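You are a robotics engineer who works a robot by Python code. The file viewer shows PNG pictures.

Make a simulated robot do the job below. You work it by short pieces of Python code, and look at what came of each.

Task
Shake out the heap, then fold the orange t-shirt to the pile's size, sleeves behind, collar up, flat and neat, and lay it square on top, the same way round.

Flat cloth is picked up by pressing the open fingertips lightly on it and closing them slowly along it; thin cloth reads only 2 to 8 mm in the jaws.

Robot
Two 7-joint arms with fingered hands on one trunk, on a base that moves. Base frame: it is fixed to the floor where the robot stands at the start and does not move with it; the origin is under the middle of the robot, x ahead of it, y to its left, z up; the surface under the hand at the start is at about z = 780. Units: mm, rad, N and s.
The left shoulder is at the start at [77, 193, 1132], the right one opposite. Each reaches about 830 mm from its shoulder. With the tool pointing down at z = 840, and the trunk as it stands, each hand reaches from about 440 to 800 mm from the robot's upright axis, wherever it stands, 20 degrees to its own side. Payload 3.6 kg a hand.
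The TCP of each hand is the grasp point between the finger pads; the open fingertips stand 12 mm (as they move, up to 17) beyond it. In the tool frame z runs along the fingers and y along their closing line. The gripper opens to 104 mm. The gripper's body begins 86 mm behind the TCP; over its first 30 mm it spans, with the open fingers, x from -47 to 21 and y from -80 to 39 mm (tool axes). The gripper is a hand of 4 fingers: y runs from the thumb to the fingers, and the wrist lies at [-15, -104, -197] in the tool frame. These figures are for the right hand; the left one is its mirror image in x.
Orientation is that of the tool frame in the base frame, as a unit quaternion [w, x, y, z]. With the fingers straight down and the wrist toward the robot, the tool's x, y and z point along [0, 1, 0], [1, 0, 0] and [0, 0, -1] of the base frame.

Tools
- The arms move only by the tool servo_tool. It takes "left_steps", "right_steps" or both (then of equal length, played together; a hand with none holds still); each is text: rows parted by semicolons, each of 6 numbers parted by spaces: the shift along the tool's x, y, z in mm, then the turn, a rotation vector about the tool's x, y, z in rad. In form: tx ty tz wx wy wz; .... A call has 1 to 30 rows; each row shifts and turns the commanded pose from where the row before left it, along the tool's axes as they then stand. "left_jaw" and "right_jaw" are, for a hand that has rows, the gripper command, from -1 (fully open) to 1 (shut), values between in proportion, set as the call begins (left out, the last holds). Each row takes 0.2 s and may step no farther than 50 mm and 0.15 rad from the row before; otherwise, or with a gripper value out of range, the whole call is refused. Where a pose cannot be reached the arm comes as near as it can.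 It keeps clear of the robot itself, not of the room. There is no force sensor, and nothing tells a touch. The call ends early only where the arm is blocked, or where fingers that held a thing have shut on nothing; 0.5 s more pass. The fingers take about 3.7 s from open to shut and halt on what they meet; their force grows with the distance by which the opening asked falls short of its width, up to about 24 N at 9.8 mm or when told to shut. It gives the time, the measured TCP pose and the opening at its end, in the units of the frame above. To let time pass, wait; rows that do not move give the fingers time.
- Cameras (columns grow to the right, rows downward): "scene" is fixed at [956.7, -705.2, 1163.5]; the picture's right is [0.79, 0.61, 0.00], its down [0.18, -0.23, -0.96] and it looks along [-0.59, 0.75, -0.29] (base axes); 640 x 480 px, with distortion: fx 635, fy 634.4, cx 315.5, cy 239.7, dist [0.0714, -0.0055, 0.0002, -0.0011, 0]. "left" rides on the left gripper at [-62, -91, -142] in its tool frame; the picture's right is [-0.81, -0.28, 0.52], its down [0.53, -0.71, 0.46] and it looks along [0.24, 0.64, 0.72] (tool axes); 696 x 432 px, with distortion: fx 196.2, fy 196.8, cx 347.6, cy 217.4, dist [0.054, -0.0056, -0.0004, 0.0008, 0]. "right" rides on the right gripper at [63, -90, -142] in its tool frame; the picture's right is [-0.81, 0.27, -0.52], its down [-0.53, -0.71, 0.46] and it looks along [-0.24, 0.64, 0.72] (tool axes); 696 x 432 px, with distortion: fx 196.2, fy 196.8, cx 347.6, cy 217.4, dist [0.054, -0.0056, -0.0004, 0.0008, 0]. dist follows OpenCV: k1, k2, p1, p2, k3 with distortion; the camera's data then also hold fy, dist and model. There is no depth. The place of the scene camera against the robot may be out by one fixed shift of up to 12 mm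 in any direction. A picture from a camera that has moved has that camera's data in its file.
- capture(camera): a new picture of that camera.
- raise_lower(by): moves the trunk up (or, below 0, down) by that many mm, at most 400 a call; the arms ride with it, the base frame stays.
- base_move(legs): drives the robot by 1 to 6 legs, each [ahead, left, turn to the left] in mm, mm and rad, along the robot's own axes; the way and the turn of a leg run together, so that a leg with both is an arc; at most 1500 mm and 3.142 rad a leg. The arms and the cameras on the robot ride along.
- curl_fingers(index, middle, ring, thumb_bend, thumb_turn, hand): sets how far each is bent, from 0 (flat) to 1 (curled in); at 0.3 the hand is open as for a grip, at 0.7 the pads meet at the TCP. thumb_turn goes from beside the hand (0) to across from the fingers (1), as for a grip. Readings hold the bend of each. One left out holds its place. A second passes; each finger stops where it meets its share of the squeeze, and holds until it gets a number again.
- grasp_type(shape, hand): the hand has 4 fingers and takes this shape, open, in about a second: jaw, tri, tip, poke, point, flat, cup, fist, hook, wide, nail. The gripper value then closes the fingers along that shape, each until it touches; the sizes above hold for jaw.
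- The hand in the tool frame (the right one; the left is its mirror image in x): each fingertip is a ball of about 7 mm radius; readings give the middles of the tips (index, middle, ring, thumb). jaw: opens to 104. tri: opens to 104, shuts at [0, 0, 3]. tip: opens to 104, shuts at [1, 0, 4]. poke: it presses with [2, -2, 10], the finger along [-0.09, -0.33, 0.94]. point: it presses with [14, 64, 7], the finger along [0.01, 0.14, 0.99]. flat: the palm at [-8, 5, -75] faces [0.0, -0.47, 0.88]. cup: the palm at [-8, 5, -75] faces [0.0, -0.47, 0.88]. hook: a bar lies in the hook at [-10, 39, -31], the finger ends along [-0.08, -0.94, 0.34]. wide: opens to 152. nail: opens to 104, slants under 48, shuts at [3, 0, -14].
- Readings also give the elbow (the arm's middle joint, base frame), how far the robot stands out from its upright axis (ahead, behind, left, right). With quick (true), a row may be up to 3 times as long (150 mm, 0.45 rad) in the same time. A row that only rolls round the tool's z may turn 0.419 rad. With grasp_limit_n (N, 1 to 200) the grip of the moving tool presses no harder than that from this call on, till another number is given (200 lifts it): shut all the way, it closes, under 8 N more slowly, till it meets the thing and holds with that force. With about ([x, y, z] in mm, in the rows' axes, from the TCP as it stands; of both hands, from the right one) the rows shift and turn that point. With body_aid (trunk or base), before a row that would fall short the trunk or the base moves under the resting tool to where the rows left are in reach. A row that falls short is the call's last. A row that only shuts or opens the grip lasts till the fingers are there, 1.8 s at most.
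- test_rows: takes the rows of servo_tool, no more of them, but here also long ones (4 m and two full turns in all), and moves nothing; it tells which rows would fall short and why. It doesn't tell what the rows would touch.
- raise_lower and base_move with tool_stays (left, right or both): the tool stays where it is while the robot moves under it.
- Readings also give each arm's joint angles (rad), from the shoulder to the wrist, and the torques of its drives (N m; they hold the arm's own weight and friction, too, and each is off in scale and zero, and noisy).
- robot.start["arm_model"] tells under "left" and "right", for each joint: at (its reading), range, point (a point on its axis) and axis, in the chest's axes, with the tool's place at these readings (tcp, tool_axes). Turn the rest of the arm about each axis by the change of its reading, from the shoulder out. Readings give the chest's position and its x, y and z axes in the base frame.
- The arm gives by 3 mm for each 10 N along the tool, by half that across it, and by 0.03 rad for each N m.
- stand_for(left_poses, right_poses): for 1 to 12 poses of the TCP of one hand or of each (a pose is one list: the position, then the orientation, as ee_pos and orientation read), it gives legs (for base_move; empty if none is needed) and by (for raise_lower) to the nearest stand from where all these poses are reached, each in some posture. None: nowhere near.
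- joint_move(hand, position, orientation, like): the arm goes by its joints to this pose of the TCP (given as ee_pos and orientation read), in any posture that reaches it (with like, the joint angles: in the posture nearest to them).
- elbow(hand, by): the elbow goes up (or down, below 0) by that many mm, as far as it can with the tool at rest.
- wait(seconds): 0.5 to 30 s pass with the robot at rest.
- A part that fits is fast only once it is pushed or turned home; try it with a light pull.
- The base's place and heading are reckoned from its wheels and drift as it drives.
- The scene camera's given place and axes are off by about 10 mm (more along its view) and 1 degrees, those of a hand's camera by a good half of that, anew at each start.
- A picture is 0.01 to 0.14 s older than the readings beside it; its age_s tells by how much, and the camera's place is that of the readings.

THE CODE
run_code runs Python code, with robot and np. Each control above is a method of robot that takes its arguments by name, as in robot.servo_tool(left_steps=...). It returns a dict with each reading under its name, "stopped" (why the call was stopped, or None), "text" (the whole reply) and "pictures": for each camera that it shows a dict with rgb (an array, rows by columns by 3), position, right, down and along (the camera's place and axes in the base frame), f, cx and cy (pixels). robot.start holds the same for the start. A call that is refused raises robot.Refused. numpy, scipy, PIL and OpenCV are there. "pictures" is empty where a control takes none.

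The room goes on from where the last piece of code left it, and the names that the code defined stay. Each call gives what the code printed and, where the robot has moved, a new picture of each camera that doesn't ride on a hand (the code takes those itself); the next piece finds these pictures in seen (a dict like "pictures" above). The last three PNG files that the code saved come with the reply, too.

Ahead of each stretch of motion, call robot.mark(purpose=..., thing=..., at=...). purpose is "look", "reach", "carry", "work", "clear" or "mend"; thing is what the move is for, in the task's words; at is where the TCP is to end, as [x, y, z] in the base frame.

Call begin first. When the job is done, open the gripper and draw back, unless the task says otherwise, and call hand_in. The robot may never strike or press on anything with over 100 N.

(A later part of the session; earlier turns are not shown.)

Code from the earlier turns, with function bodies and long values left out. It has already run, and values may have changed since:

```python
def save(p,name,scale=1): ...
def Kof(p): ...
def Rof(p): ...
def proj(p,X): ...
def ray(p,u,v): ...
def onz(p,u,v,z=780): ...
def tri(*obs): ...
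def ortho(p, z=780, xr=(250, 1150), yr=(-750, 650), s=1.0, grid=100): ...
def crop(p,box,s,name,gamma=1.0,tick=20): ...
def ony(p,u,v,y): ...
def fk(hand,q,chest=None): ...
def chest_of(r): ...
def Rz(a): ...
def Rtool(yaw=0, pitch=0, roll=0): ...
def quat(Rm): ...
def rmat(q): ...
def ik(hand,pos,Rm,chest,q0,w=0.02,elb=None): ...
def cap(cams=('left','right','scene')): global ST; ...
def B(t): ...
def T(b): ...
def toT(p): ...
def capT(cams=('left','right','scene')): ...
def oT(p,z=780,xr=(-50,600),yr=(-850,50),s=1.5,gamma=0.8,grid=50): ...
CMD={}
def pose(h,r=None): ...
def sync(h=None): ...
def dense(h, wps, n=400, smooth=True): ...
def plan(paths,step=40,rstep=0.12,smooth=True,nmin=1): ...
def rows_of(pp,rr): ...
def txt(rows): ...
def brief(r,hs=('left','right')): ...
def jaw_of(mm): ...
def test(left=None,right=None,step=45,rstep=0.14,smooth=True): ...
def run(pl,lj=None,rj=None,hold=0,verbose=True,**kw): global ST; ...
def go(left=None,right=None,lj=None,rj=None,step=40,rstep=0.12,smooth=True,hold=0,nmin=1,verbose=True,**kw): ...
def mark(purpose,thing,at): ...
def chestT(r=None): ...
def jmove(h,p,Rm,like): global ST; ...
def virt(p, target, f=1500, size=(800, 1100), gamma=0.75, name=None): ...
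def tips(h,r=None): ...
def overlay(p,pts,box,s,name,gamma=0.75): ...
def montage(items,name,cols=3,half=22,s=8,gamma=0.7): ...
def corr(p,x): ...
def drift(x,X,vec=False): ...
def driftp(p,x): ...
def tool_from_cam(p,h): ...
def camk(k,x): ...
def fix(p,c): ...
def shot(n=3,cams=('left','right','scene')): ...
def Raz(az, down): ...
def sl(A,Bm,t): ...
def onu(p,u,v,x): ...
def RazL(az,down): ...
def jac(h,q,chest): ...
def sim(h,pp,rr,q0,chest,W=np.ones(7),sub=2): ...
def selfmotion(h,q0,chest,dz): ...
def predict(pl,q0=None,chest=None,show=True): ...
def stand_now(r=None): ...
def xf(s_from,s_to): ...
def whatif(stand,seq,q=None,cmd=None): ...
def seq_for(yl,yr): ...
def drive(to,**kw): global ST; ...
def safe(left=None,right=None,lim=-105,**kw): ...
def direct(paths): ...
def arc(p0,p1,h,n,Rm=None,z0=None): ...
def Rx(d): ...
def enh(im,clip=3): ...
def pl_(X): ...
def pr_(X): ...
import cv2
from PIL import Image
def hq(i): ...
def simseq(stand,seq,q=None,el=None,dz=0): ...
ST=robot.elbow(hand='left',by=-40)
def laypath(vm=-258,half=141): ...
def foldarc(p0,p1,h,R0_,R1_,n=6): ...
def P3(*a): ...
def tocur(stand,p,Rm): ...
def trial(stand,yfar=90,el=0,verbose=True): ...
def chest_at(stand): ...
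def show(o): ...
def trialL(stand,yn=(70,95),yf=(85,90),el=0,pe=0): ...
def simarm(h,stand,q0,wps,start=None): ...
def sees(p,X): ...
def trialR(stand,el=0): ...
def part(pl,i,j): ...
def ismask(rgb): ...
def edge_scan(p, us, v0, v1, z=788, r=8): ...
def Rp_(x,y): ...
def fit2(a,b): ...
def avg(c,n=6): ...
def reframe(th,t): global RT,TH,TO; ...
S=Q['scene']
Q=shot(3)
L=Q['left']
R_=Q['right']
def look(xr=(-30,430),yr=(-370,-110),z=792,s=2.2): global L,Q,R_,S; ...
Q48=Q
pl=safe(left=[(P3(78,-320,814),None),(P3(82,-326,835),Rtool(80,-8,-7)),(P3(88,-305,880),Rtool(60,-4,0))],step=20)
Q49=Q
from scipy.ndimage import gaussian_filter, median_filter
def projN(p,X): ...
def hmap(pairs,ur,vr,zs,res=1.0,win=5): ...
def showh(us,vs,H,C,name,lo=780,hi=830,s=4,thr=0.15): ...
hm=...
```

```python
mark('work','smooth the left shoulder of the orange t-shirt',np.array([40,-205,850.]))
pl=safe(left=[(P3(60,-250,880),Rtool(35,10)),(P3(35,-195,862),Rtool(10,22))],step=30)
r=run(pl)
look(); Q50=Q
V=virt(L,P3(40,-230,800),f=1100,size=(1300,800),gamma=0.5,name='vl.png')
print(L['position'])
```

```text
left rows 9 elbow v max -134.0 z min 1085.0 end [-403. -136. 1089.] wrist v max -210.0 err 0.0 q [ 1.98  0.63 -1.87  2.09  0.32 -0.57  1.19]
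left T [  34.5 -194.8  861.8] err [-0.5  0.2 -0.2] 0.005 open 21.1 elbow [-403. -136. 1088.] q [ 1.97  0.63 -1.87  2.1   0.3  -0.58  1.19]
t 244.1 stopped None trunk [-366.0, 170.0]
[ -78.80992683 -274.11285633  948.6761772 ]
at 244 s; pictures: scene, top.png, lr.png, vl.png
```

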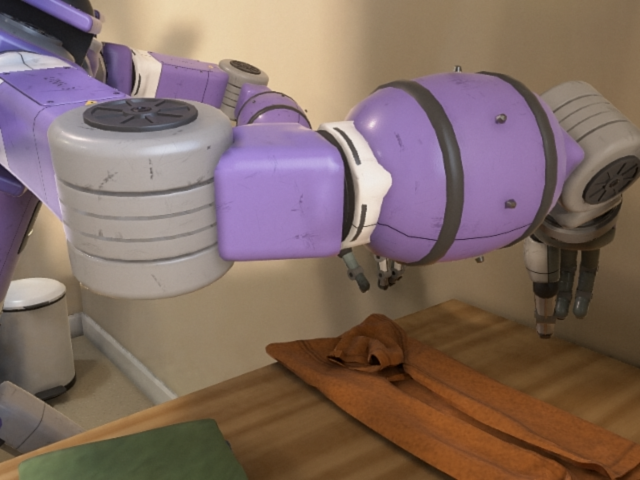

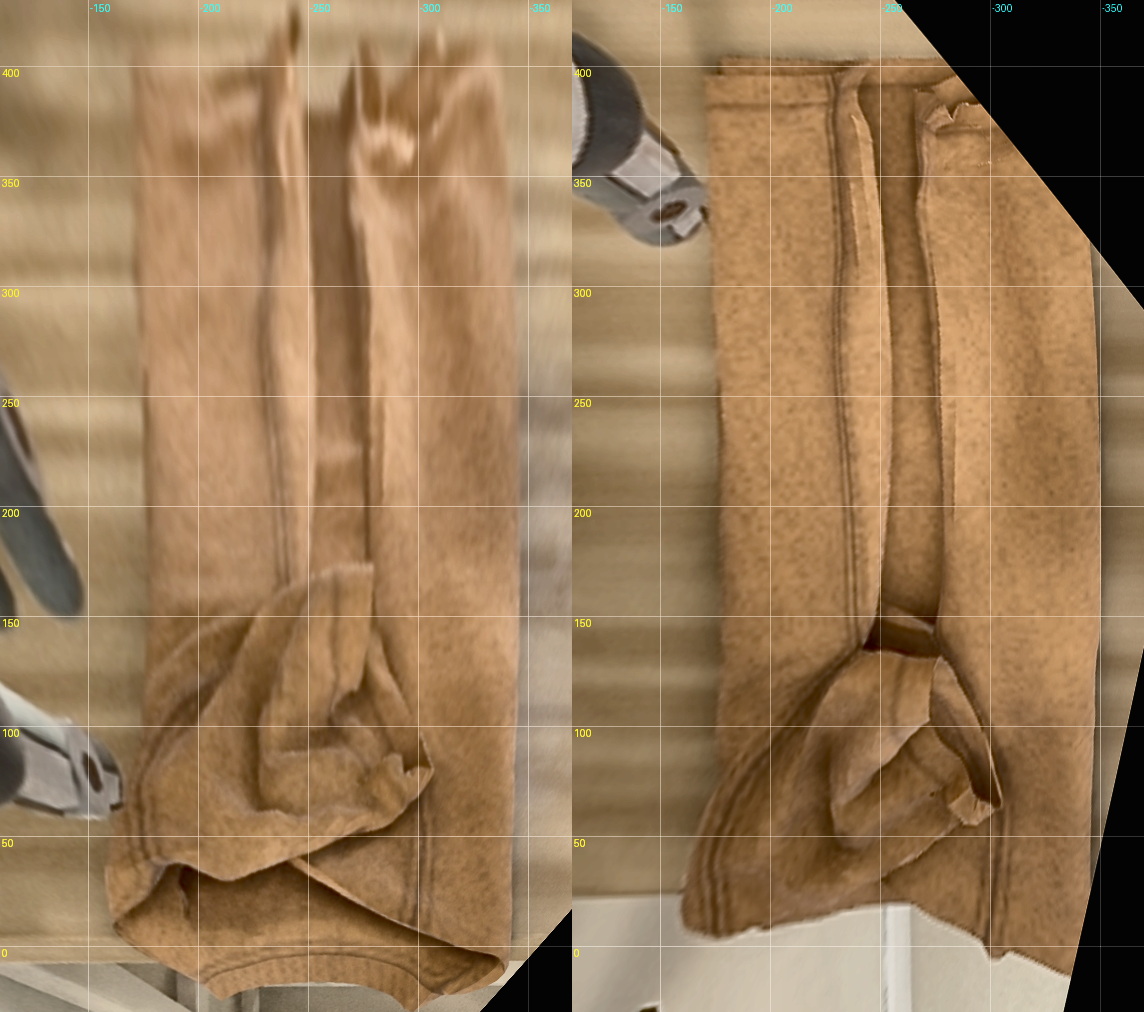

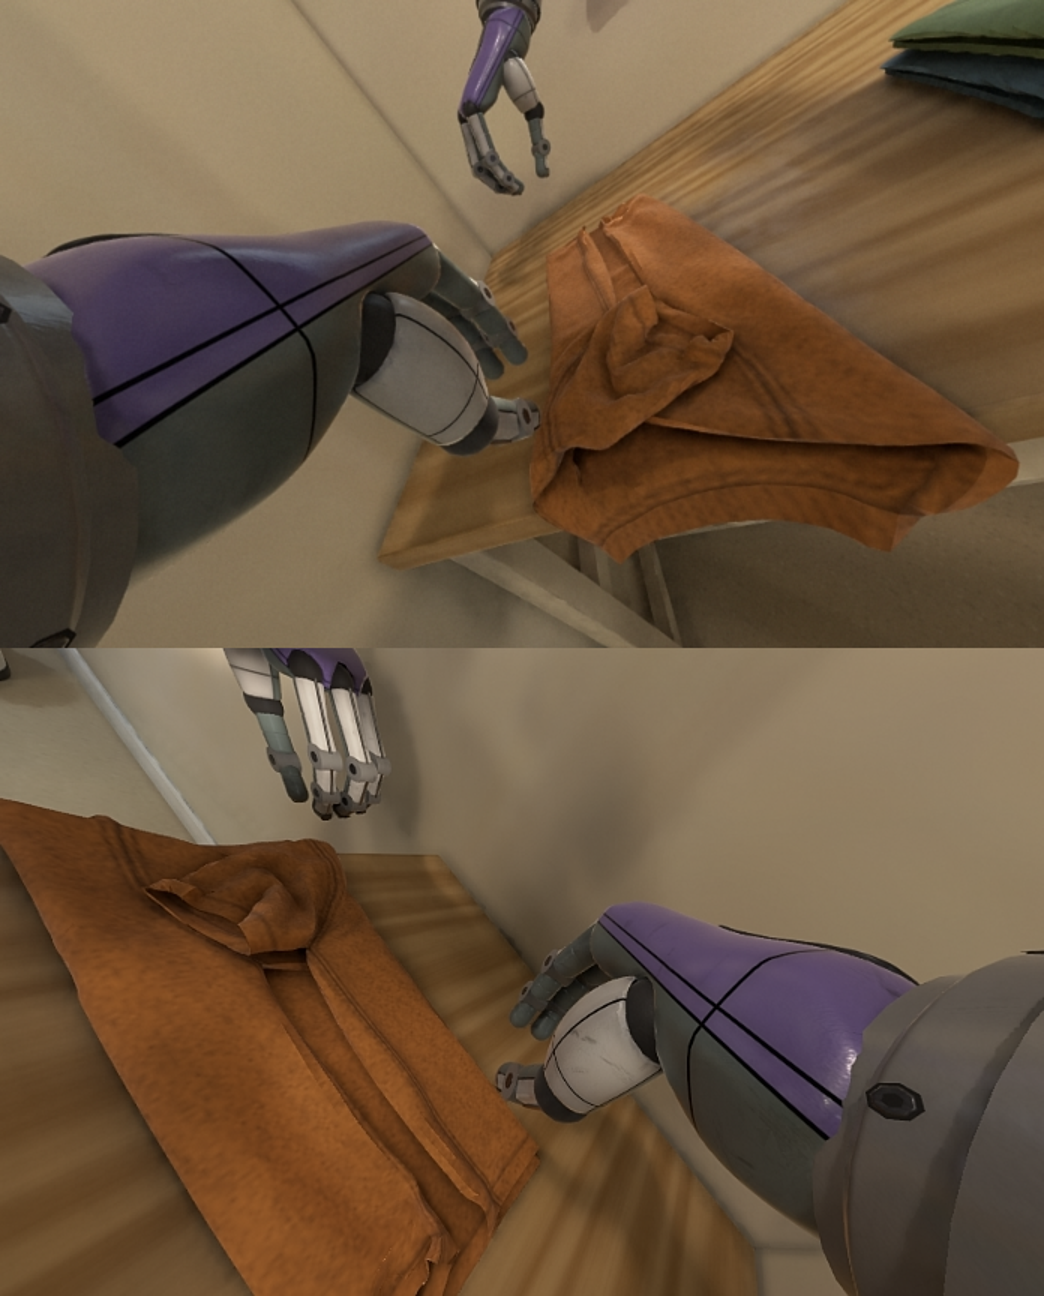

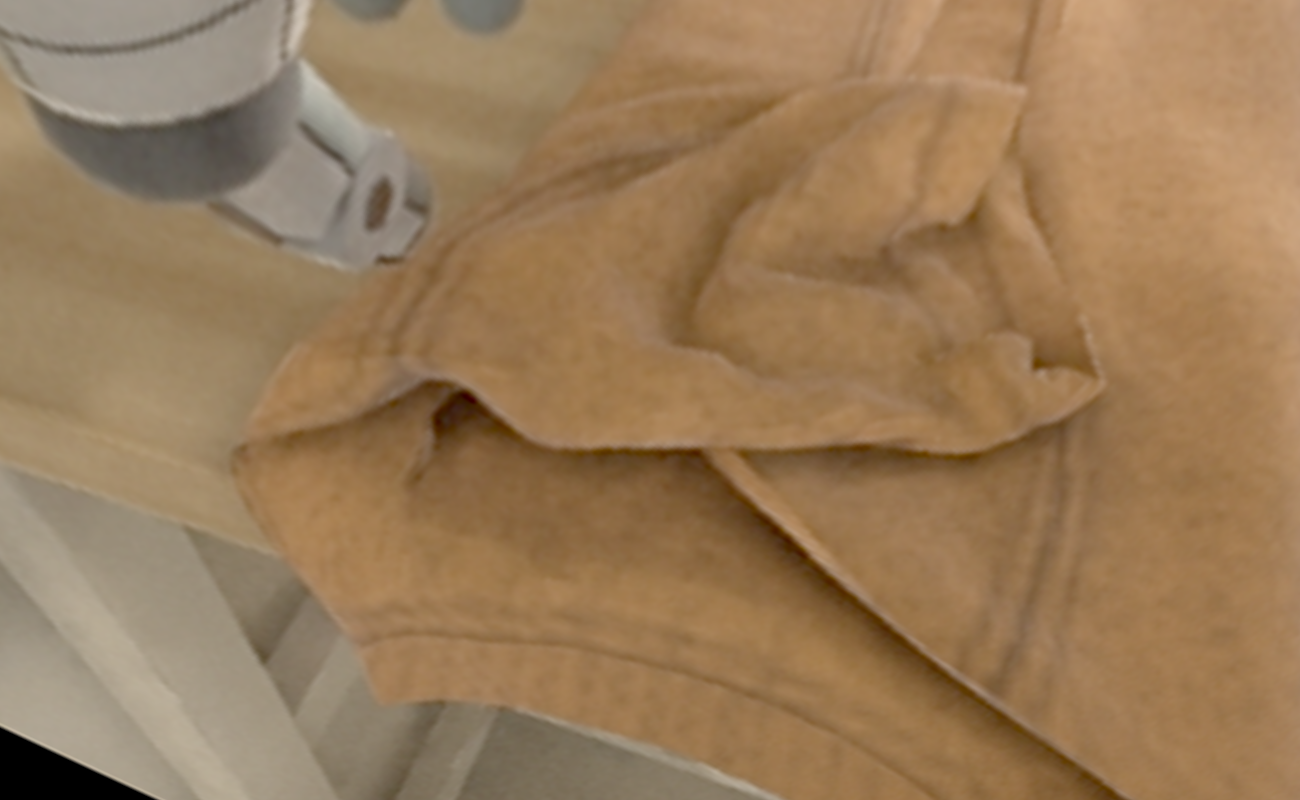

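```python
hm=hmap([(Q50['left'],Q49['right']),(Q50['left'],Q48['left']),(Q50['left'],Q49['left']),(Q49['scene'],Q49['right']),(Q48['left'],Q49['right'])],(-30,180),(-370,-140),np.arange(778,834,1.0),win=4)
showh(*hm,'hm.png',s=5,thr=0.1)
for nm,a,b in (('junction top',(410,372),(209,128)),('cuff corner',(1102,385),(98,161)),('cuff low',(1025,90),(165,204)),('sleeve edge',(545,445),(176,129))):
    print(nm,tri((V,*a),(Q50['right'],*b)))
print(onz(V,236,460,790),onz(V,380,703,778))
```

```text
junction top (array([  26.6, -187.9,  808. ]), [3.1, 3.1])
cuff corner (array([  72.1, -304.9,  799.5]), [0.1, 0.1])
cuff low (array([ 143.5, -280.4,  809.7]), [1.7, 1.7])
sleeve edge (array([  22.2, -219.9,  801.7]), [2.4, 2.4])
[   8.50352057 -161.70638146  790.        ] [ -19.56475946 -204.56158967  778.        ]
at 244 s; pictures: hm.png
```

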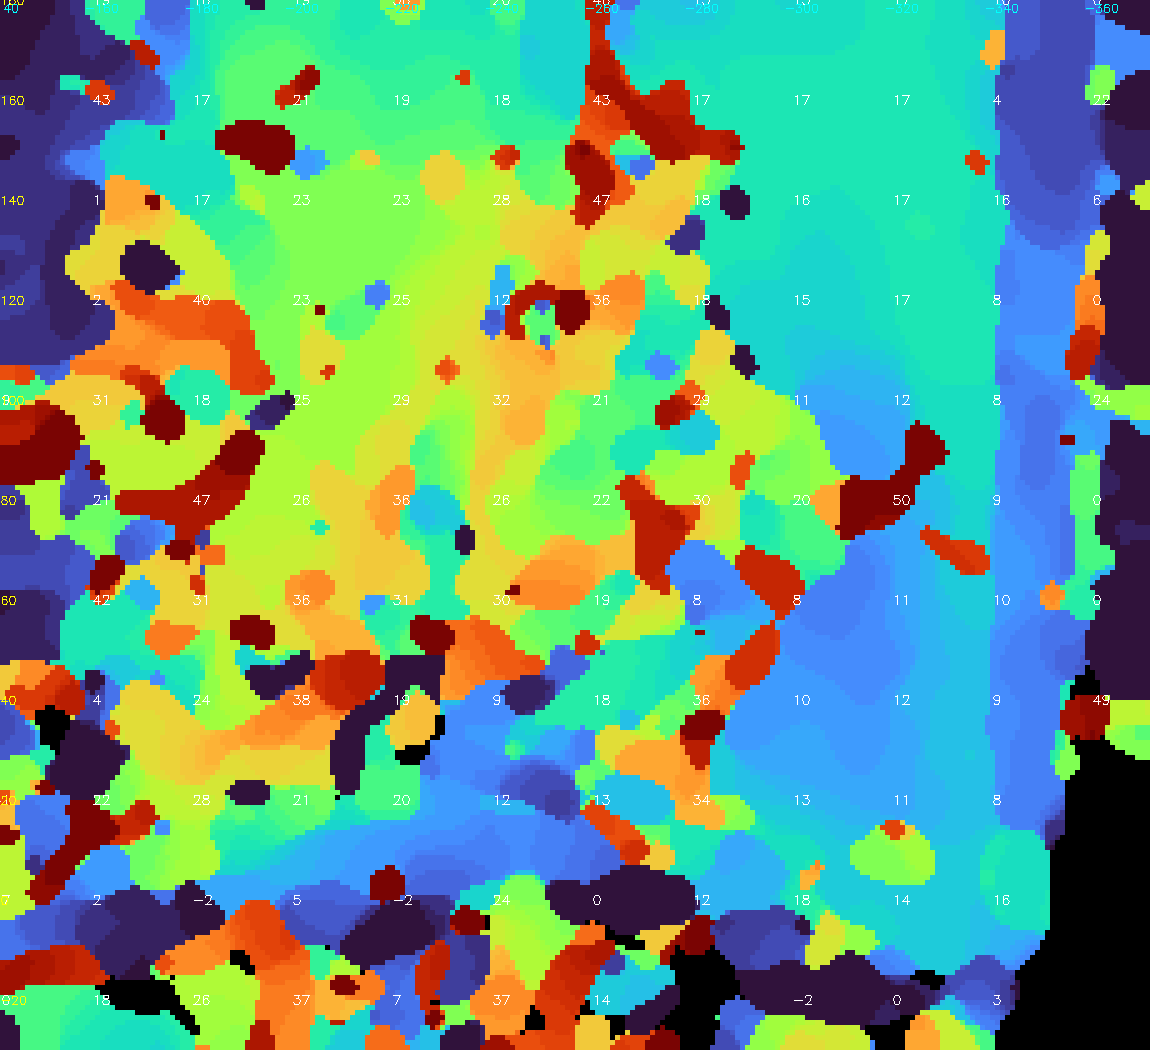

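```python
mark('work','smooth the left shoulder of the orange t-shirt',np.array([52,-204,797.]))
Rp0=Rtool(12,1)
pl=safe(left=[(P3(50,-204,835),Rp0),(P3(50,-202,812),Rp0),(P3(49,-200,796),Rp0)],step=12)
r=run(pl,lj=36,hold=2)
Qa=shot(2)
pl=safe(left=[(P3(49,-200,830),Rp0),(P3(45,-205,870),Rtool(12,14))],step=22)
r=run(pl)
look(); Q51=Q
crop(Qa['scene'],(240,280,480,420),5,'s0.png',gamma=0.5)
crop(S,(240,280,480,420),5,'s.png',gamma=0.5)
V=virt(L,P3(40,-230,800),f=1100,size=(1300,800),gamma=0.5,name='vl.png')
```

```text
left rows 7 elbow v max -131.0 z min 1112.0 end [-304. -137. 1130.] wrist v max -208.0 err 0.0 q [ 2.14  0.31 -2.08  1.84  0.81 -0.61  1.06]
left T [  49.3 -200.4  797. ] err [ 0.3 -0.4  1. ] 0.005 open 35.0 elbow [-304. -138. 1132.] q [ 2.15  0.3  -2.09  1.84  0.8  -0.6   1.08]
t 246.2 stopped None trunk [-366.0, 170.0]
left rows 4 elbow v max -131.0 z min 1135.0 end [-361. -131. 1135.] wrist v max -208.0 err 0.0 q [ 2.15  0.49 -1.95  2.07  0.55 -0.66  1.21]
left T [  44.9 -204.8  870.3] err [-0.1  0.2  0.3] 0.005 open 34.3 elbow [-362. -131. 1133.] q [ 2.14  0.5  -1.95  2.07  0.54 -0.66  1.21]
t 247.5 stopped None trunk [-366.0, 170.0]
at 247 s; pictures: scene, s0.png, s.png, vl.png
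```

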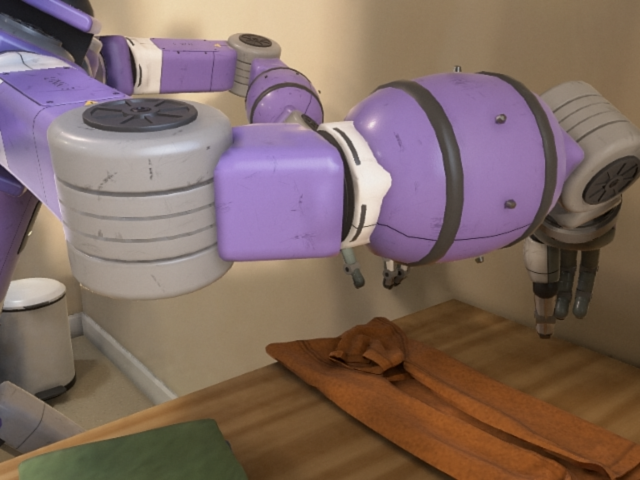

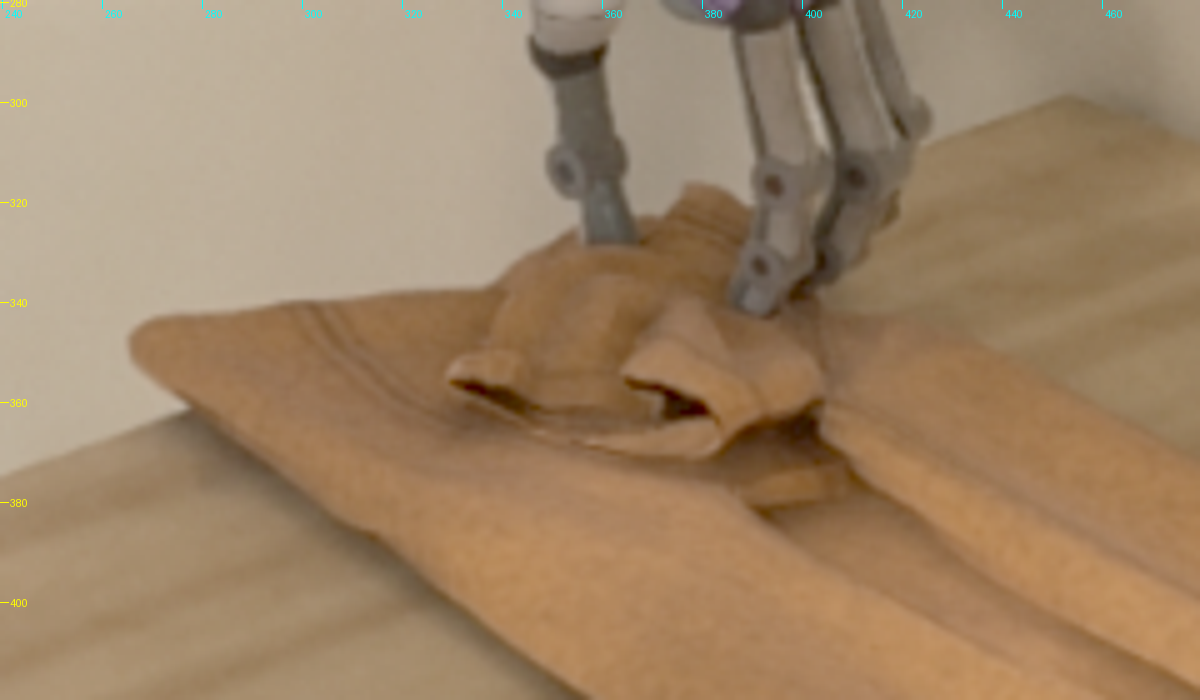

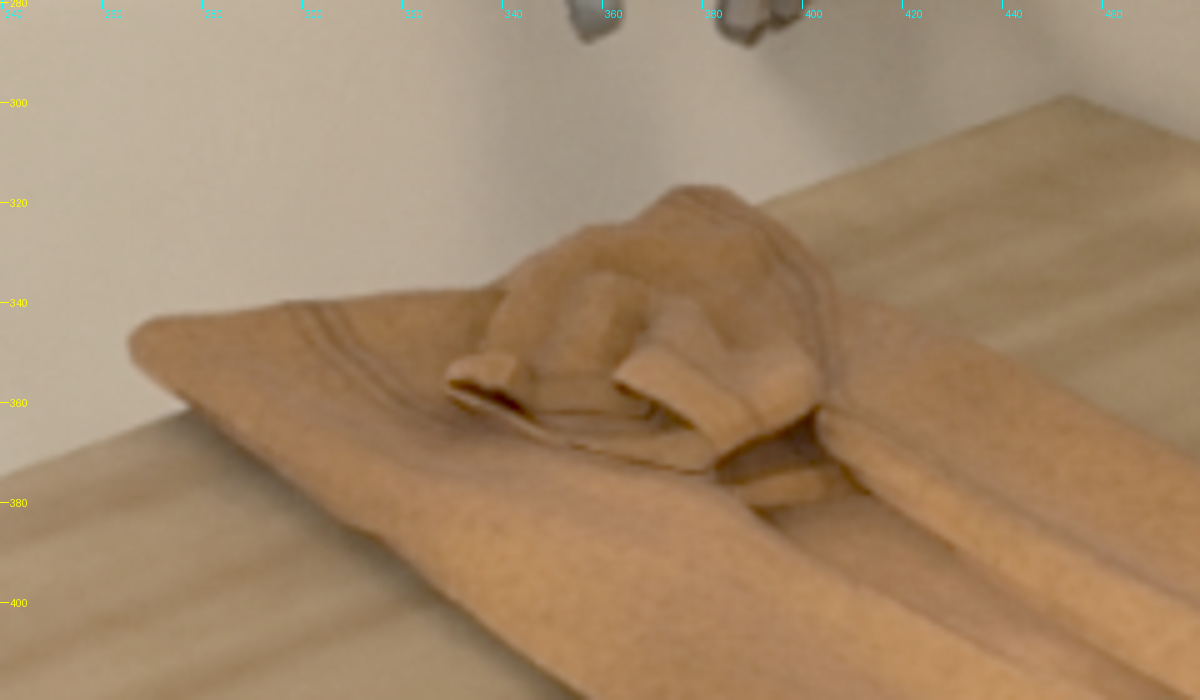

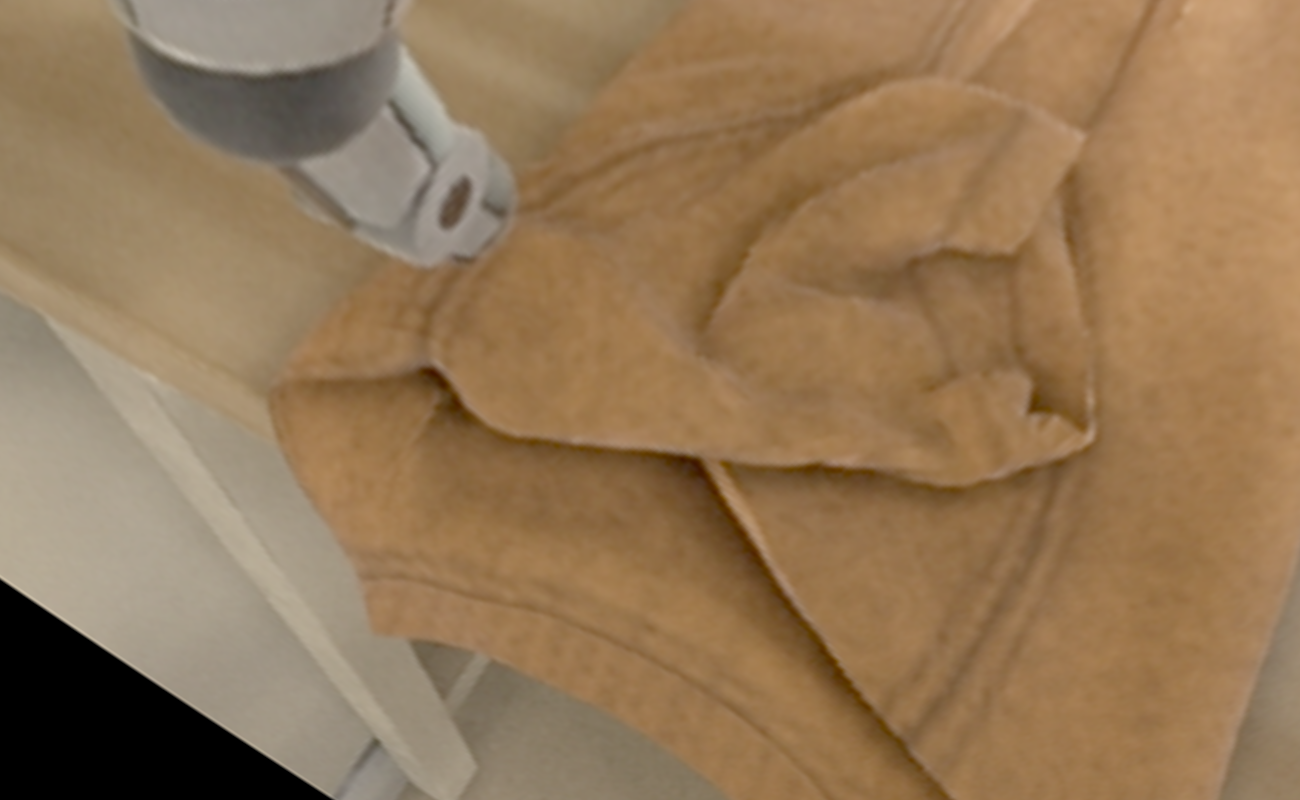

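```python
def simstay(s0,s1,q,n=25):
    q={h:np.array(v) for h,v in q.items()}; P_={h:fk(h,q[h],chest_at(s0))[:2] for h in q}; info={h:[0,-999] for h in q}
    for t in np.linspace(0,1,n+1)[1:]:
        chs=chest_at(np.array(s0)*(1-t)+np.array(s1)*t)
        for h in q:
            o=sim(h,np.array([P_[h][0]]*2),np.array([P_[h][1]]*2),q[h],chs); q[h]=o[-1][0]
            info[h]=[max(info[h][0],o[-1][2]),max(info[h][1],o[-1][1][1])]
    print('   stay',{h:(np.round(info[h]),q[h].round(2)) for h in q}); return q
HL=lambda p,y=-7,r=-9: Rx(r)@Rtool(y,p)
HR=lambda p,y=7,r=9: Rx(r)@Rtool(y,p)
def trialE(S1,S2,el=0):
    S1=np.array(S1,float);S2=np.array(S2,float); print('==',S1,S2)
    o,q=simseq(stand_now(),[('pre',{'left':[(P3(190,-200,890),Rtool(18,5))],'right':[(P3(335,-350,900),Rtool(55,5))]})]); show(o)
    q=simstay(stand_now(),S1,q)
    d=S1[0]-S2[0]
    o,q=simseq(S1,([('elbow','left',el)] if el else [])+[('pinch',{'left':[(P3(370,-188,860),HL(1)),(P3(388,-187,793),HL(1))],'right':[(P3(370,-325,860),HR(1)),(P3(388,-321,793),HR(1))]}),
       ('up',{'left':[(P3(360,-187,875),HL(3)),(P3(270,-187,955),HL(12))],'right':[(P3(360,-321,875),HR(3)),(P3(270,-321,955),HR(12))]})],q); show(o)
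    o,q=simseq(S2,[('down',{'left':[(P3(55,-187,900),HL(20)),(P3(20,-187,830),HL(22))],'right':[(P3(55,-321,900),HR(20)),(P3(20,-321,830),HR(22))]}),
       ('press',{'left':[(P3(70,-187,810),HL(0)),(P3(30,-187,810),HL(0))],'right':[(P3(70,-321,810),HR(0)),(P3(30,-321,810),HR(0))]}),
       ('grip',{'left':[(P3(-50,-187,840),Rtool(-12,35)),(P3(-50,-187,795),Rtool(-15,62)),(P3(-18,-187,795),Rtool(-15,62))],'right':[(P3(-50,-321,840),Rtool(12,35)),(P3(-50,-321,795),Rtool(15,62)),(P3(-18,-321,795),Rtool(15,62))]})],q); show(o); return q
for S1,S2,el in (((-260,-530,.22),(-430,-530,.22),0),((-260,-530,.22),(-430,-530,.22),-100),((-255,-550,.32),(-440,-550,.32),-100)):
    trialE(S1,S2,el)
```

```text
== [-2.6e+02 -5.3e+02  2.2e-01] [-4.3e+02 -5.3e+02  2.2e-01]
    pre left {'err': 0.0, 'ev': -132, 'wv': -222, 'ez': 1138, 'wr': 395, 'er': 414, 'q': [2.26, -0.05, -1.94, 1.43, 1.16, -0.68, 0.96]}
    pre right {'err': 0.0, 'ev': -630, 'wv': -352, 'ez': 1094, 'wr': 516, 'er': 509, 'q': [1.52, 1.72, -1.21, 2.19, 0.91, -0.83, 0.97]}
   stay {'left': (array([  0., -30.]), array([ 2.43,  1.09, -2.15,  2.23,  0.73, -1.09,  1.52])), 'right': (array([   0., -720.]), array([ 1.81,  0.36, -1.27,  1.45,  1.05, -1.02,  0.33]))}
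    pinch left {'err': 0.0, 'ev': -38, 'wv': -129, 'ez': 1082, 'wr': 486, 'er': 486, 'q': [1.95, 0.56, -1.86, 0.89, 1.96, -0.53, -0.13]}
    pinch right {'err': 0.0, 'ev': -627, 'wv': -379, 'ez': 1008, 'wr': 531, 'er': 406, 'q': [1.67, 0.05, -1.31, 1.0, 0.52, -1.07, 1.21]}
    up left {'err': 0.0, 'ev': -29, 'wv': -128, 'ez': 1110, 'wr': 560, 'er': 495, 'q': [2.52, 1.11, -2.14, 1.85, 1.34, -0.49, 0.65]}
    up right {'err': 0.0, 'ev': -638, 'wv': -379, 'ez': 1018, 'wr': 418, 'er': 416, 'q': [1.8, 0.17, -1.29, 1.79, 0.42, -1.7, 1.52]}
    down left {'err': 0.0, 'ev': -13, 'wv': -128, 'ez': 1099, 'wr': 490, 'er': 519, 'q': [1.81, 1.36, -1.83, 2.07, -0.04, -0.33, 1.62]}
    down right {'err': 0.0, 'ev': -651, 'wv': -379, 'ez': 971, 'wr': 320, 'er': 399, 'q': [1.57, 0.12, -1.65, 1.89, -0.03, -1.78, 1.83]}
    press left {'err': 0.0, 'ev': -19, 'wv': -128, 'ez': 1110, 'wr': 518, 'er': 509, 'q': [2.46, 1.03, -2.5, 1.88, 1.07, -0.3, 0.9]}
    press right {'err': 0.0, 'ev': -663, 'wv': -379, 'ez': 978, 'wr': 360, 'er': 409, 'q': [1.59, 0.17, -1.46, 1.78, 0.4, -1.58, 1.66]}
    grip left {'err': 0.1, 'ev': -11, 'wv': -115, 'ez': 1049, 'wr': 442, 'er': 510, 'q': [1.63, 1.16, -2.27, 1.74, -1.66, -1.26, 2.83]}
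    grip right {'err': 60.1, 'ev': -621, 'wv': -359, 'ez': 902, 'wr': 242, 'er': 337, 'q': [1.32, 0.02, -2.0, 1.59, -0.92, -1.87, 1.84]}
== [-2.6e+02 -5.3e+02  2.2e-01] [-4.3e+02 -5.3e+02  2.2e-01]
    pre left {'err': 0.0, 'ev': -132, 'wv': -222, 'ez': 1138, 'wr': 395, 'er': 414, 'q': [2.26, -0.05, -1.94, 1.43, 1.16, -0.68, 0.96]}
    pre right {'err': 0.0, 'ev': -630, 'wv': -352, 'ez': 1094, 'wr': 516, 'er': 509, 'q': [1.52, 1.72, -1.21, 2.19, 0.91, -0.83, 0.97]}
   stay {'left': (array([  0., -30.]), array([ 2.43,  1.09, -2.15,  2.23,  0.73, -1.09,  1.52])), 'right': (array([   0., -720.]), array([ 1.81,  0.36, -1.27,  1.45,  1.05, -1.02,  0.33]))}
    pinch left {'err': 0.0, 'ev': -36, 'wv': -129, 'ez': 1025, 'wr': 486, 'er': 473, 'q': [1.67, 0.54, -1.18, 0.89, 1.4, -0.79, -0.09]}
    pinch right {'err': 0.0, 'ev': -627, 'wv': -379, 'ez': 1008, 'wr': 531, 'er': 406, 'q': [1.67, 0.05, -1.31, 1.0, 0.52, -1.07, 1.21]}
    up left {'err': 0.0, 'ev': -28, 'wv': -128, 'ez': 1038, 'wr': 560, 'er': 483, 'q': [1.7, 1.13, -1.1, 1.85, 1.22, -0.85, 0.47]}
    up right {'err': 0.0, 'ev': -638, 'wv': -379, 'ez': 1018, 'wr': 418, 'er': 416, 'q': [1.8, 0.17, -1.29, 1.79, 0.42, -1.7, 1.52]}
    down left {'err': 0.0, 'ev': -17, 'wv': -128, 'ez': 1061, 'wr': 490, 'er': 511, 'q': [1.12, 1.34, -1.05, 2.07, 0.33, -0.35, 1.14]}
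    down right {'err': 0.0, 'ev': -651, 'wv': -379, 'ez': 971, 'wr': 320, 'er': 399, 'q': [1.57, 0.12, -1.65, 1.89, -0.03, -1.78, 1.83]}
    press left {'err': 0.0, 'ev': -23, 'wv': -128, 'ez': 1055, 'wr': 518, 'er': 511, 'q': [1.59, 1.19, -1.37, 1.88, 1.15, -0.69, 0.5]}
    press right {'err': 0.0, 'ev': -663, 'wv': -379, 'ez': 978, 'wr': 360, 'er': 409, 'q': [1.59, 0.17, -1.46, 1.78, 0.4, -1.58, 1.66]}
    grip left {'err': 0.1, 'ev': -14, 'wv': -115, 'ez': 1015, 'wr': 442, 'er': 496, 'q': [0.96, 1.23, -1.41, 1.74, -1.89, -0.99, 2.9]}
    grip right {'err': 60.1, 'ev': -621, 'wv': -359, 'ez': 902, 'wr': 242, 'er': 337, 'q': [1.32, 0.02, -2.0, 1.59, -0.92, -1.87, 1.84]}
== [-2.55e+02 -5.50e+02  3.20e-01] [-4.4e+02 -5.5e+02  3.2e-01]
    pre left {'err': 0.0, 'ev': -132, 'wv': -222, 'ez': 1138, 'wr': 395, 'er': 414, 'q': [2.26, -0.05, -1.94, 1.43, 1.16, -0.68, 0.96]}
    pre right {'err': 0.0, 'ev': -630, 'wv': -352, 'ez': 1094, 'wr': 516, 'er': 509, 'q': [1.52, 1.72, -1.21, 2.19, 0.91, -0.83, 0.97]}
   stay {'left': (array([  0., -49.]), array([ 2.41,  0.98, -2.13,  2.14,  0.76, -1.01,  1.47])), 'right': (array([   0., -728.]), array([ 1.79,  0.46, -1.26,  1.53,  1.  , -1.04,  0.42]))}
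    pinch left {'err': 0.0, 'ev': -53, 'wv': -129, 'ez': 1034, 'wr': 496, 'er': 457, 'q': [1.74, 0.36, -1.23, 0.66, 1.53, -0.79, -0.28]}
    pinch right {'err': 0.0, 'ev': -638, 'wv': -379, 'ez': 1004, 'wr': 530, 'er': 420, 'q': [1.65, 0.15, -1.28, 1.1, 0.5, -1.13, 1.28]}
    up left {'err': 0.0, 'ev': -48, 'wv': -128, 'ez': 1046, 'wr': 571, 'er': 471, 'q': [1.81, 1.01, -1.22, 1.75, 1.29, -0.82, 0.38]}
    up right {'err': 0.0, 'ev': -647, 'wv': -379, 'ez': 1014, 'wr': 421, 'er': 428, 'q': [1.79, 0.23, -1.27, 1.82, 0.41, -1.76, 1.55]}
    down left {'err': 0.0, 'ev': -40, 'wv': -128, 'ez': 1041, 'wr': 512, 'er': 508, 'q': [1.32, 1.19, -1.18, 1.93, 0.65, -0.34, 0.79]}
    down right {'err': 0.0, 'ev': -649, 'wv': -379, 'ez': 971, 'wr': 339, 'er': 408, 'q': [1.57, 0.18, -1.61, 1.88, -0.03, -1.79, 1.84]}
    press left {'err': 0.0, 'ev': -47, 'wv': -128, 'ez': 1045, 'wr': 540, 'er': 505, 'q': [1.7, 1.03, -1.45, 1.72, 1.26, -0.7, 0.35]}
    press right {'err': 0.0, 'ev': -662, 'wv': -379, 'ez': 979, 'wr': 378, 'er': 418, 'q': [1.59, 0.24, -1.42, 1.77, 0.4, -1.59, 1.67]}
    grip left {'err': 0.4, 'ev': -34, 'wv': -115, 'ez': 840, 'wr': 464, 'er': 307, 'q': [0.36, 0.34, 0.16, 1.64, -0.9, 0.74, 1.3]}
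    grip right {'err': 103.6, 'ev': -589, 'wv': -330, 'ez': 884, 'wr': 263, 'er': 337, 'q': [1.21, 0.13, -1.8, 1.6, -1.02, -1.79, 1.78]}
at 247 s; pictures: none, as the robot has not moved
```

```python
def trialE(S1,S2,el=-240,gp=55,gy=(15,22)):
    S1=np.array(S1,float);S2=np.array(S2,float); print('==',S1,S2)
    o,q=simseq(stand_now(),[('elbow','left',el),('pre',{'left':[(P3(175,-200,880),Rtool(5,12))],'right':[(P3(335,-350,900),Rtool(55,5))]})]); show(o)
    q=simstay(stand_now(),S1,q)
    o,q=simseq(S1,[('pinch',{'left':[(P3(370,-188,860),HL(1)),(P3(388,-187,793),HL(1))],'right':[(P3(370,-325,860),HR(1)),(P3(388,-321,793),HR(1))]}),
       ('up',{'left':[(P3(360,-187,875),HL(3)),(P3(285,-187,950),HL(12))],'right':[(P3(360,-321,875),HR(3)),(P3(285,-321,950),HR(12))]})],q); show(o)
    o,q=simseq(S2,[('down',{'left':[(P3(45,-187,890),HL(20)),(P3(20,-187,830),HL(22))],'right':[(P3(45,-321,890),HR(20)),(P3(20,-321,830),HR(22))]}),
       ('press',{'left':[(P3(70,-187,810),HL(0)),(P3(30,-187,810),HL(0))],'right':[(P3(70,-321,810),HR(0)),(P3(30,-321,810),HR(0))]}),
       ('grip',{'left':[(P3(-50,-187,840),Rtool(-12,35)),(P3(-50,-187,795),Rtool(-gy[0],gp)),(P3(-18,-187,795),Rtool(-gy[0],gp))],'right':[(P3(-50,-321,840),Rtool(12,35)),(P3(-50,-321,795),Rtool(gy[1],gp)),(P3(-18,-321,795),Rtool(gy[1],gp))]})],q); show(o); return q
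print(selfmotion('left',ST['left_joint angles'],chestT(),-260))
for S1,S2 in (((-260,-500,.17),(-470,-500,.17)),((-265,-470,.12),(-490,-470,.12))):
    trialE(S1,S2)
```

```text
(array([ 1.03778237,  0.2096104 , -0.70861331,  2.07304123,  0.56325594,
       -1.35932916,  0.05690282]), array([-338.49312242, -271.57430629,  872.67180503]))
== [-2.6e+02 -5.0e+02  1.7e-01] [-4.7e+02 -5.0e+02  1.7e-01]
    pre left {'err': 0.0, 'ev': -235, 'wv': -197, 'ez': 894, 'wr': 396, 'er': 358, 'q': [1.38, -0.04, -0.9, 1.53, 0.68, -1.19, 0.01]}
    pre right {'err': 0.0, 'ev': -630, 'wv': -352, 'ez': 1094, 'wr': 516, 'er': 509, 'q': [1.52, 1.72, -1.21, 2.19, 0.91, -0.83, 0.97]}
   stay {'left': (array([  0., -64.]), array([ 0.7 ,  0.82, -0.21,  2.38,  0.49, -1.4 ,  0.62])), 'right': (array([   0., -715.]), array([ 1.81,  0.38, -1.27,  1.47,  1.08, -1.01,  0.28]))}
    pinch left {'err': 0.0, 'ev': -71, 'wv': -129, 'ez': 924, 'wr': 458, 'er': 436, 'q': [1.37, 0.41, -0.47, 1.05, 0.85, -1.07, -0.11]}
    pinch right {'err': 0.0, 'ev': -624, 'wv': -379, 'ez': 1005, 'wr': 526, 'er': 409, 'q': [1.66, 0.08, -1.31, 1.06, 0.53, -1.07, 1.18]}
    up left {'err': 0.0, 'ev': -72, 'wv': -128, 'ez': 954, 'wr': 550, 'er': 443, 'q': [1.16, 0.72, -0.25, 1.89, 0.91, -1.33, 0.27]}
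    up right {'err': 0.0, 'ev': -636, 'wv': -379, 'ez': 1017, 'wr': 422, 'er': 419, 'q': [1.79, 0.2, -1.29, 1.8, 0.43, -1.64, 1.47]}
    down left {'err': 0.0, 'ev': -72, 'wv': -128, 'ez': 898, 'wr': 491, 'er': 413, 'q': [0.56, 0.72, -0.09, 2.04, 0.76, -0.83, 0.18]}
    down right {'err': 0.0, 'ev': -663, 'wv': -379, 'ez': 971, 'wr': 344, 'er': 410, 'q': [1.56, 0.2, -1.6, 1.87, -0.03, -1.64, 1.75]}
    press left {'err': 0.0, 'ev': -79, 'wv': -128, 'ez': 902, 'wr': 523, 'er': 420, 'q': [0.92, 0.73, -0.31, 1.82, 0.88, -1.24, 0.19]}
    press right {'err': 0.0, 'ev': -665, 'wv': -379, 'ez': 980, 'wr': 387, 'er': 418, 'q': [1.61, 0.22, -1.44, 1.72, 0.44, -1.47, 1.55]}
    grip left {'err': 0.0, 'ev': -62, 'wv': -115, 'ez': 922, 'wr': 434, 'er': 418, 'q': [0.28, 0.91, -0.33, 1.84, 0.75, 0.35, -0.01]}
    grip right {'err': 0.0, 'ev': -626, 'wv': -377, 'ez': 957, 'wr': 235, 'er': 386, 'q': [1.6, 0.1, -2.18, 1.75, -0.64, -1.77, 2.03]}
== [-2.65e+02 -4.70e+02  1.20e-01] [-4.9e+02 -4.7e+02  1.2e-01]
    pre left {'err': 0.0, 'ev': -235, 'wv': -197, 'ez': 894, 'wr': 396, 'er': 358, 'q': [1.38, -0.04, -0.9, 1.53, 0.68, -1.19, 0.01]}
    pre right {'err': 0.0, 'ev': -630, 'wv': -352, 'ez': 1094, 'wr': 516, 'er': 509, 'q': [1.52, 1.72, -1.21, 2.19, 0.91, -0.83, 0.97]}
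   stay {'left': (array([  0., -45.]), array([ 0.69,  0.8 , -0.23,  2.43,  0.41, -1.47,  0.68])), 'right': (array([   0., -706.]), array([ 1.81,  0.38, -1.27,  1.46,  1.13, -1.  ,  0.21]))}
    pinch left {'err': 0.0, 'ev': -52, 'wv': -129, 'ez': 918, 'wr': 442, 'er': 434, 'q': [1.32, 0.44, -0.46, 1.15, 0.8, -1.09, -0.01]}
    pinch right {'err': 0.0, 'ev': -616, 'wv': -379, 'ez': 1005, 'wr': 527, 'er': 410, 'q': [1.66, 0.09, -1.31, 1.07, 0.56, -1.05, 1.14]}
    up left {'err': 0.0, 'ev': -52, 'wv': -128, 'ez': 949, 'wr': 534, 'er': 441, 'q': [1.12, 0.72, -0.23, 1.96, 0.86, -1.36, 0.35]}
    up right {'err': 0.0, 'ev': -629, 'wv': -379, 'ez': 1017, 'wr': 420, 'er': 421, 'q': [1.79, 0.23, -1.28, 1.83, 0.45, -1.6, 1.44]}
    down left {'err': 0.0, 'ev': -53, 'wv': -128, 'ez': 892, 'wr': 483, 'er': 407, 'q': [0.58, 0.69, -0.11, 2.05, 0.66, -0.85, 0.27]}
    down right {'err': 0.0, 'ev': -665, 'wv': -379, 'ez': 971, 'wr': 354, 'er': 417, 'q': [1.55, 0.24, -1.57, 1.88, -0.03, -1.55, 1.7]}
    press left {'err': 0.0, 'ev': -62, 'wv': -128, 'ez': 898, 'wr': 517, 'er': 415, 'q': [0.93, 0.7, -0.32, 1.83, 0.82, -1.25, 0.25]}
    press right {'err': 0.0, 'ev': -659, 'wv': -379, 'ez': 981, 'wr': 398, 'er': 423, 'q': [1.62, 0.24, -1.43, 1.7, 0.47, -1.4, 1.49]}
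    grip left {'err': 0.0, 'ev': -43, 'wv': -115, 'ez': 903, 'wr': 420, 'er': 403, 'q': [0.24, 0.76, -0.21, 1.87, 0.54, 0.24, 0.09]}
    grip right {'err': 0.0, 'ev': -641, 'wv': -377, 'ez': 953, 'wr': 246, 'er': 398, 'q': [1.58, 0.19, -2.13, 1.77, -0.72, -1.65, 2.01]}
at 247 s; pictures: none, as the robot has not moved
```

```python
def trialE(S1,S2,el=-240,el2=0,gp=55,gy=(15,22)):
    S1=np.array(S1,float);S2=np.array(S2,float); print('==',S1,S2,el2)
    q={h:np.array(ST[h+'_joint angles']) for h in CMD}; q['left']=selfmotion('left',q['left'],chestT(),el)[0]
    o,q=simseq(S1,[('pinch',{'left':[(P3(370,-188,860),HL(1)),(P3(388,-187,793),HL(1))],'right':[(P3(370,-325,860),HR(1)),(P3(388,-321,793),HR(1))]})]+([('elbow','left',el2)] if el2 else [])+[
       ('up',{'left':[(P3(360,-187,875),HL(3)),(P3(285,-187,950),HL(12))],'right':[(P3(360,-321,875),HR(3)),(P3(285,-321,950),HR(12))]})],q); show(o)
    o,q=simseq(S2,[('down',{'left':[(P3(45,-187,890),HL(20)),(P3(20,-187,830),HL(22))],'right':[(P3(45,-321,890),HR(20)),(P3(20,-321,830),HR(22))]}),
       ('press',{'left':[(P3(70,-187,810),HL(0)),(P3(30,-187,810),HL(0))],'right':[(P3(70,-321,810),HR(0)),(P3(30,-321,810),HR(0))]}),
       ('grip',{'left':[(P3(-50,-187,840),Rtool(-12,35)),(P3(-50,-187,795),Rtool(-gy[0],gp)),(P3(-18,-187,795),Rtool(-gy[0],gp))],'right':[(P3(-50,-321,840),Rtool(12,35)),(P3(-50,-321,795),Rtool(gy[1],gp)),(P3(-18,-321,795),Rtool(gy[1],gp))]})],q); show(o); return q
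for S1,S2,e2 in (((-260,-520,.2),(-480,-520,.2),0),((-260,-520,.2),(-480,-520,.2),-60),((-250,-550,.22),(-480,-550,.22),0)):
    trialE(S1,S2,el2=e2)
```

```text
== [-2.6e+02 -5.2e+02  2.0e-01] [-4.8e+02 -5.2e+02  2.0e-01] 0
    pinch left {'err': 0.0, 'ev': -118, 'wv': -129, 'ez': 901, 'wr': 421, 'er': 394, 'q': [1.43, 0.41, -0.54, 0.96, 0.93, -1.04, -0.17]}
    pinch right {'err': 0.0, 'ev': -627, 'wv': -379, 'ez': 1014, 'wr': 528, 'er': 410, 'q': [1.7, 0.06, -1.36, 1.02, 0.57, -1.06, 1.23]}
    up left {'err': 0.0, 'ev': -78, 'wv': -128, 'ez': 968, 'wr': 563, 'er': 449, 'q': [1.21, 0.76, -0.32, 1.83, 0.98, -1.27, 0.24]}
    up right {'err': 0.0, 'ev': -639, 'wv': -379, 'ez': 1027, 'wr': 428, 'er': 421, 'q': [1.84, 0.19, -1.34, 1.76, 0.46, -1.62, 1.53]}
    down left {'err': 0.0, 'ev': -79, 'wv': -128, 'ez': 913, 'wr': 513, 'er': 431, 'q': [0.66, 0.78, -0.19, 1.95, 0.83, -0.77, 0.17]}
    down right {'err': 0.0, 'ev': -662, 'wv': -379, 'ez': 986, 'wr': 361, 'er': 414, 'q': [1.62, 0.17, -1.63, 1.81, 0.02, -1.62, 1.8]}
    press left {'err': 0.0, 'ev': -89, 'wv': -128, 'ez': 917, 'wr': 544, 'er': 435, 'q': [1.02, 0.75, -0.41, 1.72, 0.95, -1.18, 0.15]}
    press right {'err': 0.0, 'ev': -665, 'wv': -379, 'ez': 995, 'wr': 403, 'er': 421, 'q': [1.67, 0.2, -1.48, 1.65, 0.48, -1.43, 1.59]}
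    grip left {'err': 0.0, 'ev': -66, 'wv': -115, 'ez': 937, 'wr': 456, 'er': 439, 'q': [0.4, 0.94, -0.43, 1.76, 0.72, 0.38, 0.07]}
    grip right {'err': 0.0, 'ev': -623, 'wv': -377, 'ez': 968, 'wr': 252, 'er': 386, 'q': [1.64, 0.05, -2.2, 1.7, -0.55, -1.77, 2.08]}
== [-2.6e+02 -5.2e+02  2.0e-01] [-4.8e+02 -5.2e+02  2.0e-01] -60
    pinch left {'err': 0.0, 'ev': -118, 'wv': -129, 'ez': 901, 'wr': 421, 'er': 394, 'q': [1.43, 0.41, -0.54, 0.96, 0.93, -1.04, -0.17]}
    pinch right {'err': 0.0, 'ev': -627, 'wv': -379, 'ez': 1014, 'wr': 528, 'er': 410, 'q': [1.7, 0.06, -1.36, 1.02, 0.57, -1.06, 1.23]}
    up left {'err': 0.0, 'ev': -205, 'wv': -128, 'ez': 904, 'wr': 563, 'er': 385, 'q': [1.16, 0.22, 0.17, 1.83, 0.59, -1.69, -0.17]}
    up right {'err': 0.0, 'ev': -639, 'wv': -379, 'ez': 1027, 'wr': 428, 'er': 421, 'q': [1.84, 0.19, -1.34, 1.76, 0.46, -1.62, 1.53]}
    down left {'err': 0.0, 'ev': -217, 'wv': -128, 'ez': 834, 'wr': 513, 'er': 287, 'q': [0.71, 0.12, 0.32, 1.95, 0.7, -1.28, -0.43]}
    down right {'err': 0.0, 'ev': -662, 'wv': -379, 'ez': 986, 'wr': 361, 'er': 414, 'q': [1.62, 0.17, -1.63, 1.81, 0.02, -1.62, 1.8]}
    press left {'err': 0.0, 'ev': -220, 'wv': -128, 'ez': 847, 'wr': 544, 'er': 313, 'q': [0.95, 0.2, 0.16, 1.72, 0.54, -1.59, -0.29]}
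    press right {'err': 0.0, 'ev': -665, 'wv': -379, 'ez': 995, 'wr': 403, 'er': 421, 'q': [1.67, 0.2, -1.48, 1.65, 0.48, -1.43, 1.59]}
    grip left {'err': 0.0, 'ev': -226, 'wv': -115, 'ez': 820, 'wr': 456, 'er': 209, 'q': [0.45, -0.01, 0.51, 1.76, 1.58, -0.97, -1.46]}
    grip right {'err': 0.0, 'ev': -623, 'wv': -377, 'ez': 968, 'wr': 252, 'er': 386, 'q': [1.64, 0.05, -2.2, 1.7, -0.55, -1.77, 2.08]}
== [-2.5e+02 -5.5e+02  2.2e-01] [-4.8e+02 -5.5e+02  2.2e-01] 0
    pinch left {'err': 0.0, 'ev': -137, 'wv': -129, 'ez': 901, 'wr': 422, 'er': 395, 'q': [1.45, 0.43, -0.53, 0.91, 0.98, -1.04, -0.25]}
    pinch right {'err': 0.0, 'ev': -631, 'wv': -379, 'ez': 1016, 'wr': 529, 'er': 402, 'q': [1.7, 0.0, -1.37, 0.96, 0.55, -1.07, 1.26]}
    up left {'err': 0.0, 'ev': -98, 'wv': -128, 'ez': 974, 'wr': 578, 'er': 454, 'q': [1.2, 0.8, -0.31, 1.79, 1.05, -1.25, 0.17]}
    up right {'err': 0.0, 'ev': -643, 'wv': -379, 'ez': 1028, 'wr': 430, 'er': 413, 'q': [1.85, 0.12, -1.35, 1.7, 0.45, -1.65, 1.56]}
    down left {'err': 0.0, 'ev': -101, 'wv': -128, 'ez': 919, 'wr': 536, 'er': 437, 'q': [0.69, 0.8, -0.18, 1.87, 0.96, -0.75, 0.05]}
    down right {'err': 0.0, 'ev': -661, 'wv': -379, 'ez': 991, 'wr': 374, 'er': 406, 'q': [1.64, 0.1, -1.64, 1.72, 0.04, -1.62, 1.82]}
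    press left {'err': 0.0, 'ev': -113, 'wv': -128, 'ez': 923, 'wr': 566, 'er': 440, 'q': [1.06, 0.76, -0.41, 1.64, 1.01, -1.17, 0.06]}
    press right {'err': 0.0, 'ev': -665, 'wv': -379, 'ez': 998, 'wr': 414, 'er': 412, 'q': [1.68, 0.13, -1.48, 1.56, 0.48, -1.43, 1.6]}
    grip left {'err': 0.1, 'ev': -70, 'wv': -115, 'ez': 943, 'wr': 482, 'er': 451, 'q': [0.56, 1.06, -0.64, 1.68, 0.85, 0.49, 0.07]}
    grip right {'err': 0.0, 'ev': -624, 'wv': -377, 'ez': 972, 'wr': 266, 'er': 376, 'q': [1.65, -0.02, -2.2, 1.61, -0.49, -1.77, 2.1]}
at 247 s; pictures: none, as the robot has not moved
```

```python
mark('reach','hem of the orange t-shirt',np.array([388,-187,793.]))
ST=robot.elbow(hand='left',by=-250); brief(ST,['left'])
drive((-258,-525,0.2))
Q=shot(3); Q52=Q; L=Q['left'];R_=Q['right']
Image.fromarray(np.vstack([L['rgb'],R_['rgb']]).astype(np.uint8)).resize((1044,1296)).save('lr.png')
a=oT(L,z=808,xr=(30,380),yr=(-760,-440),s=2); b=oT(R_,z=808,xr=(30,380),yr=(-760,-440),s=2)
Image.fromarray(np.hstack([np.array(a),np.array(b)])).save('top2.png')
```

```text
left T [  44.7 -204.3  869.8] err [-0.3  0.7 -0.2] 0.004 open 34.3 elbow [-352. -250.  888.] q [ 1.11  0.28 -0.79  2.07  0.6  -1.3   0.15]
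t 249.5 stopped None trunk [-366.0, 170.0]
stand [-2.59614e+02 -5.21738e+02  1.73000e-01] None
left T [ 210.1 -526.1  870.1] err [0. 0. 0.] 0.0 open 34.3 elbow [ -49. -223.  888.] q [ 1.11  0.28 -0.79  2.07  0.6  -1.3   0.15]
right T [ 342.6 -756.5  915.3] err [0. 0. 0.] 0.0 open 22.1 elbow [  18. -960. 1087.] q [ 1.63  1.23 -1.05  1.48  1.96 -1.04 -0.84]
t 252.3 stopped None trunk [-366.0, 170.0]
at 252 s; pictures: scene, lr.png, top2.png
```

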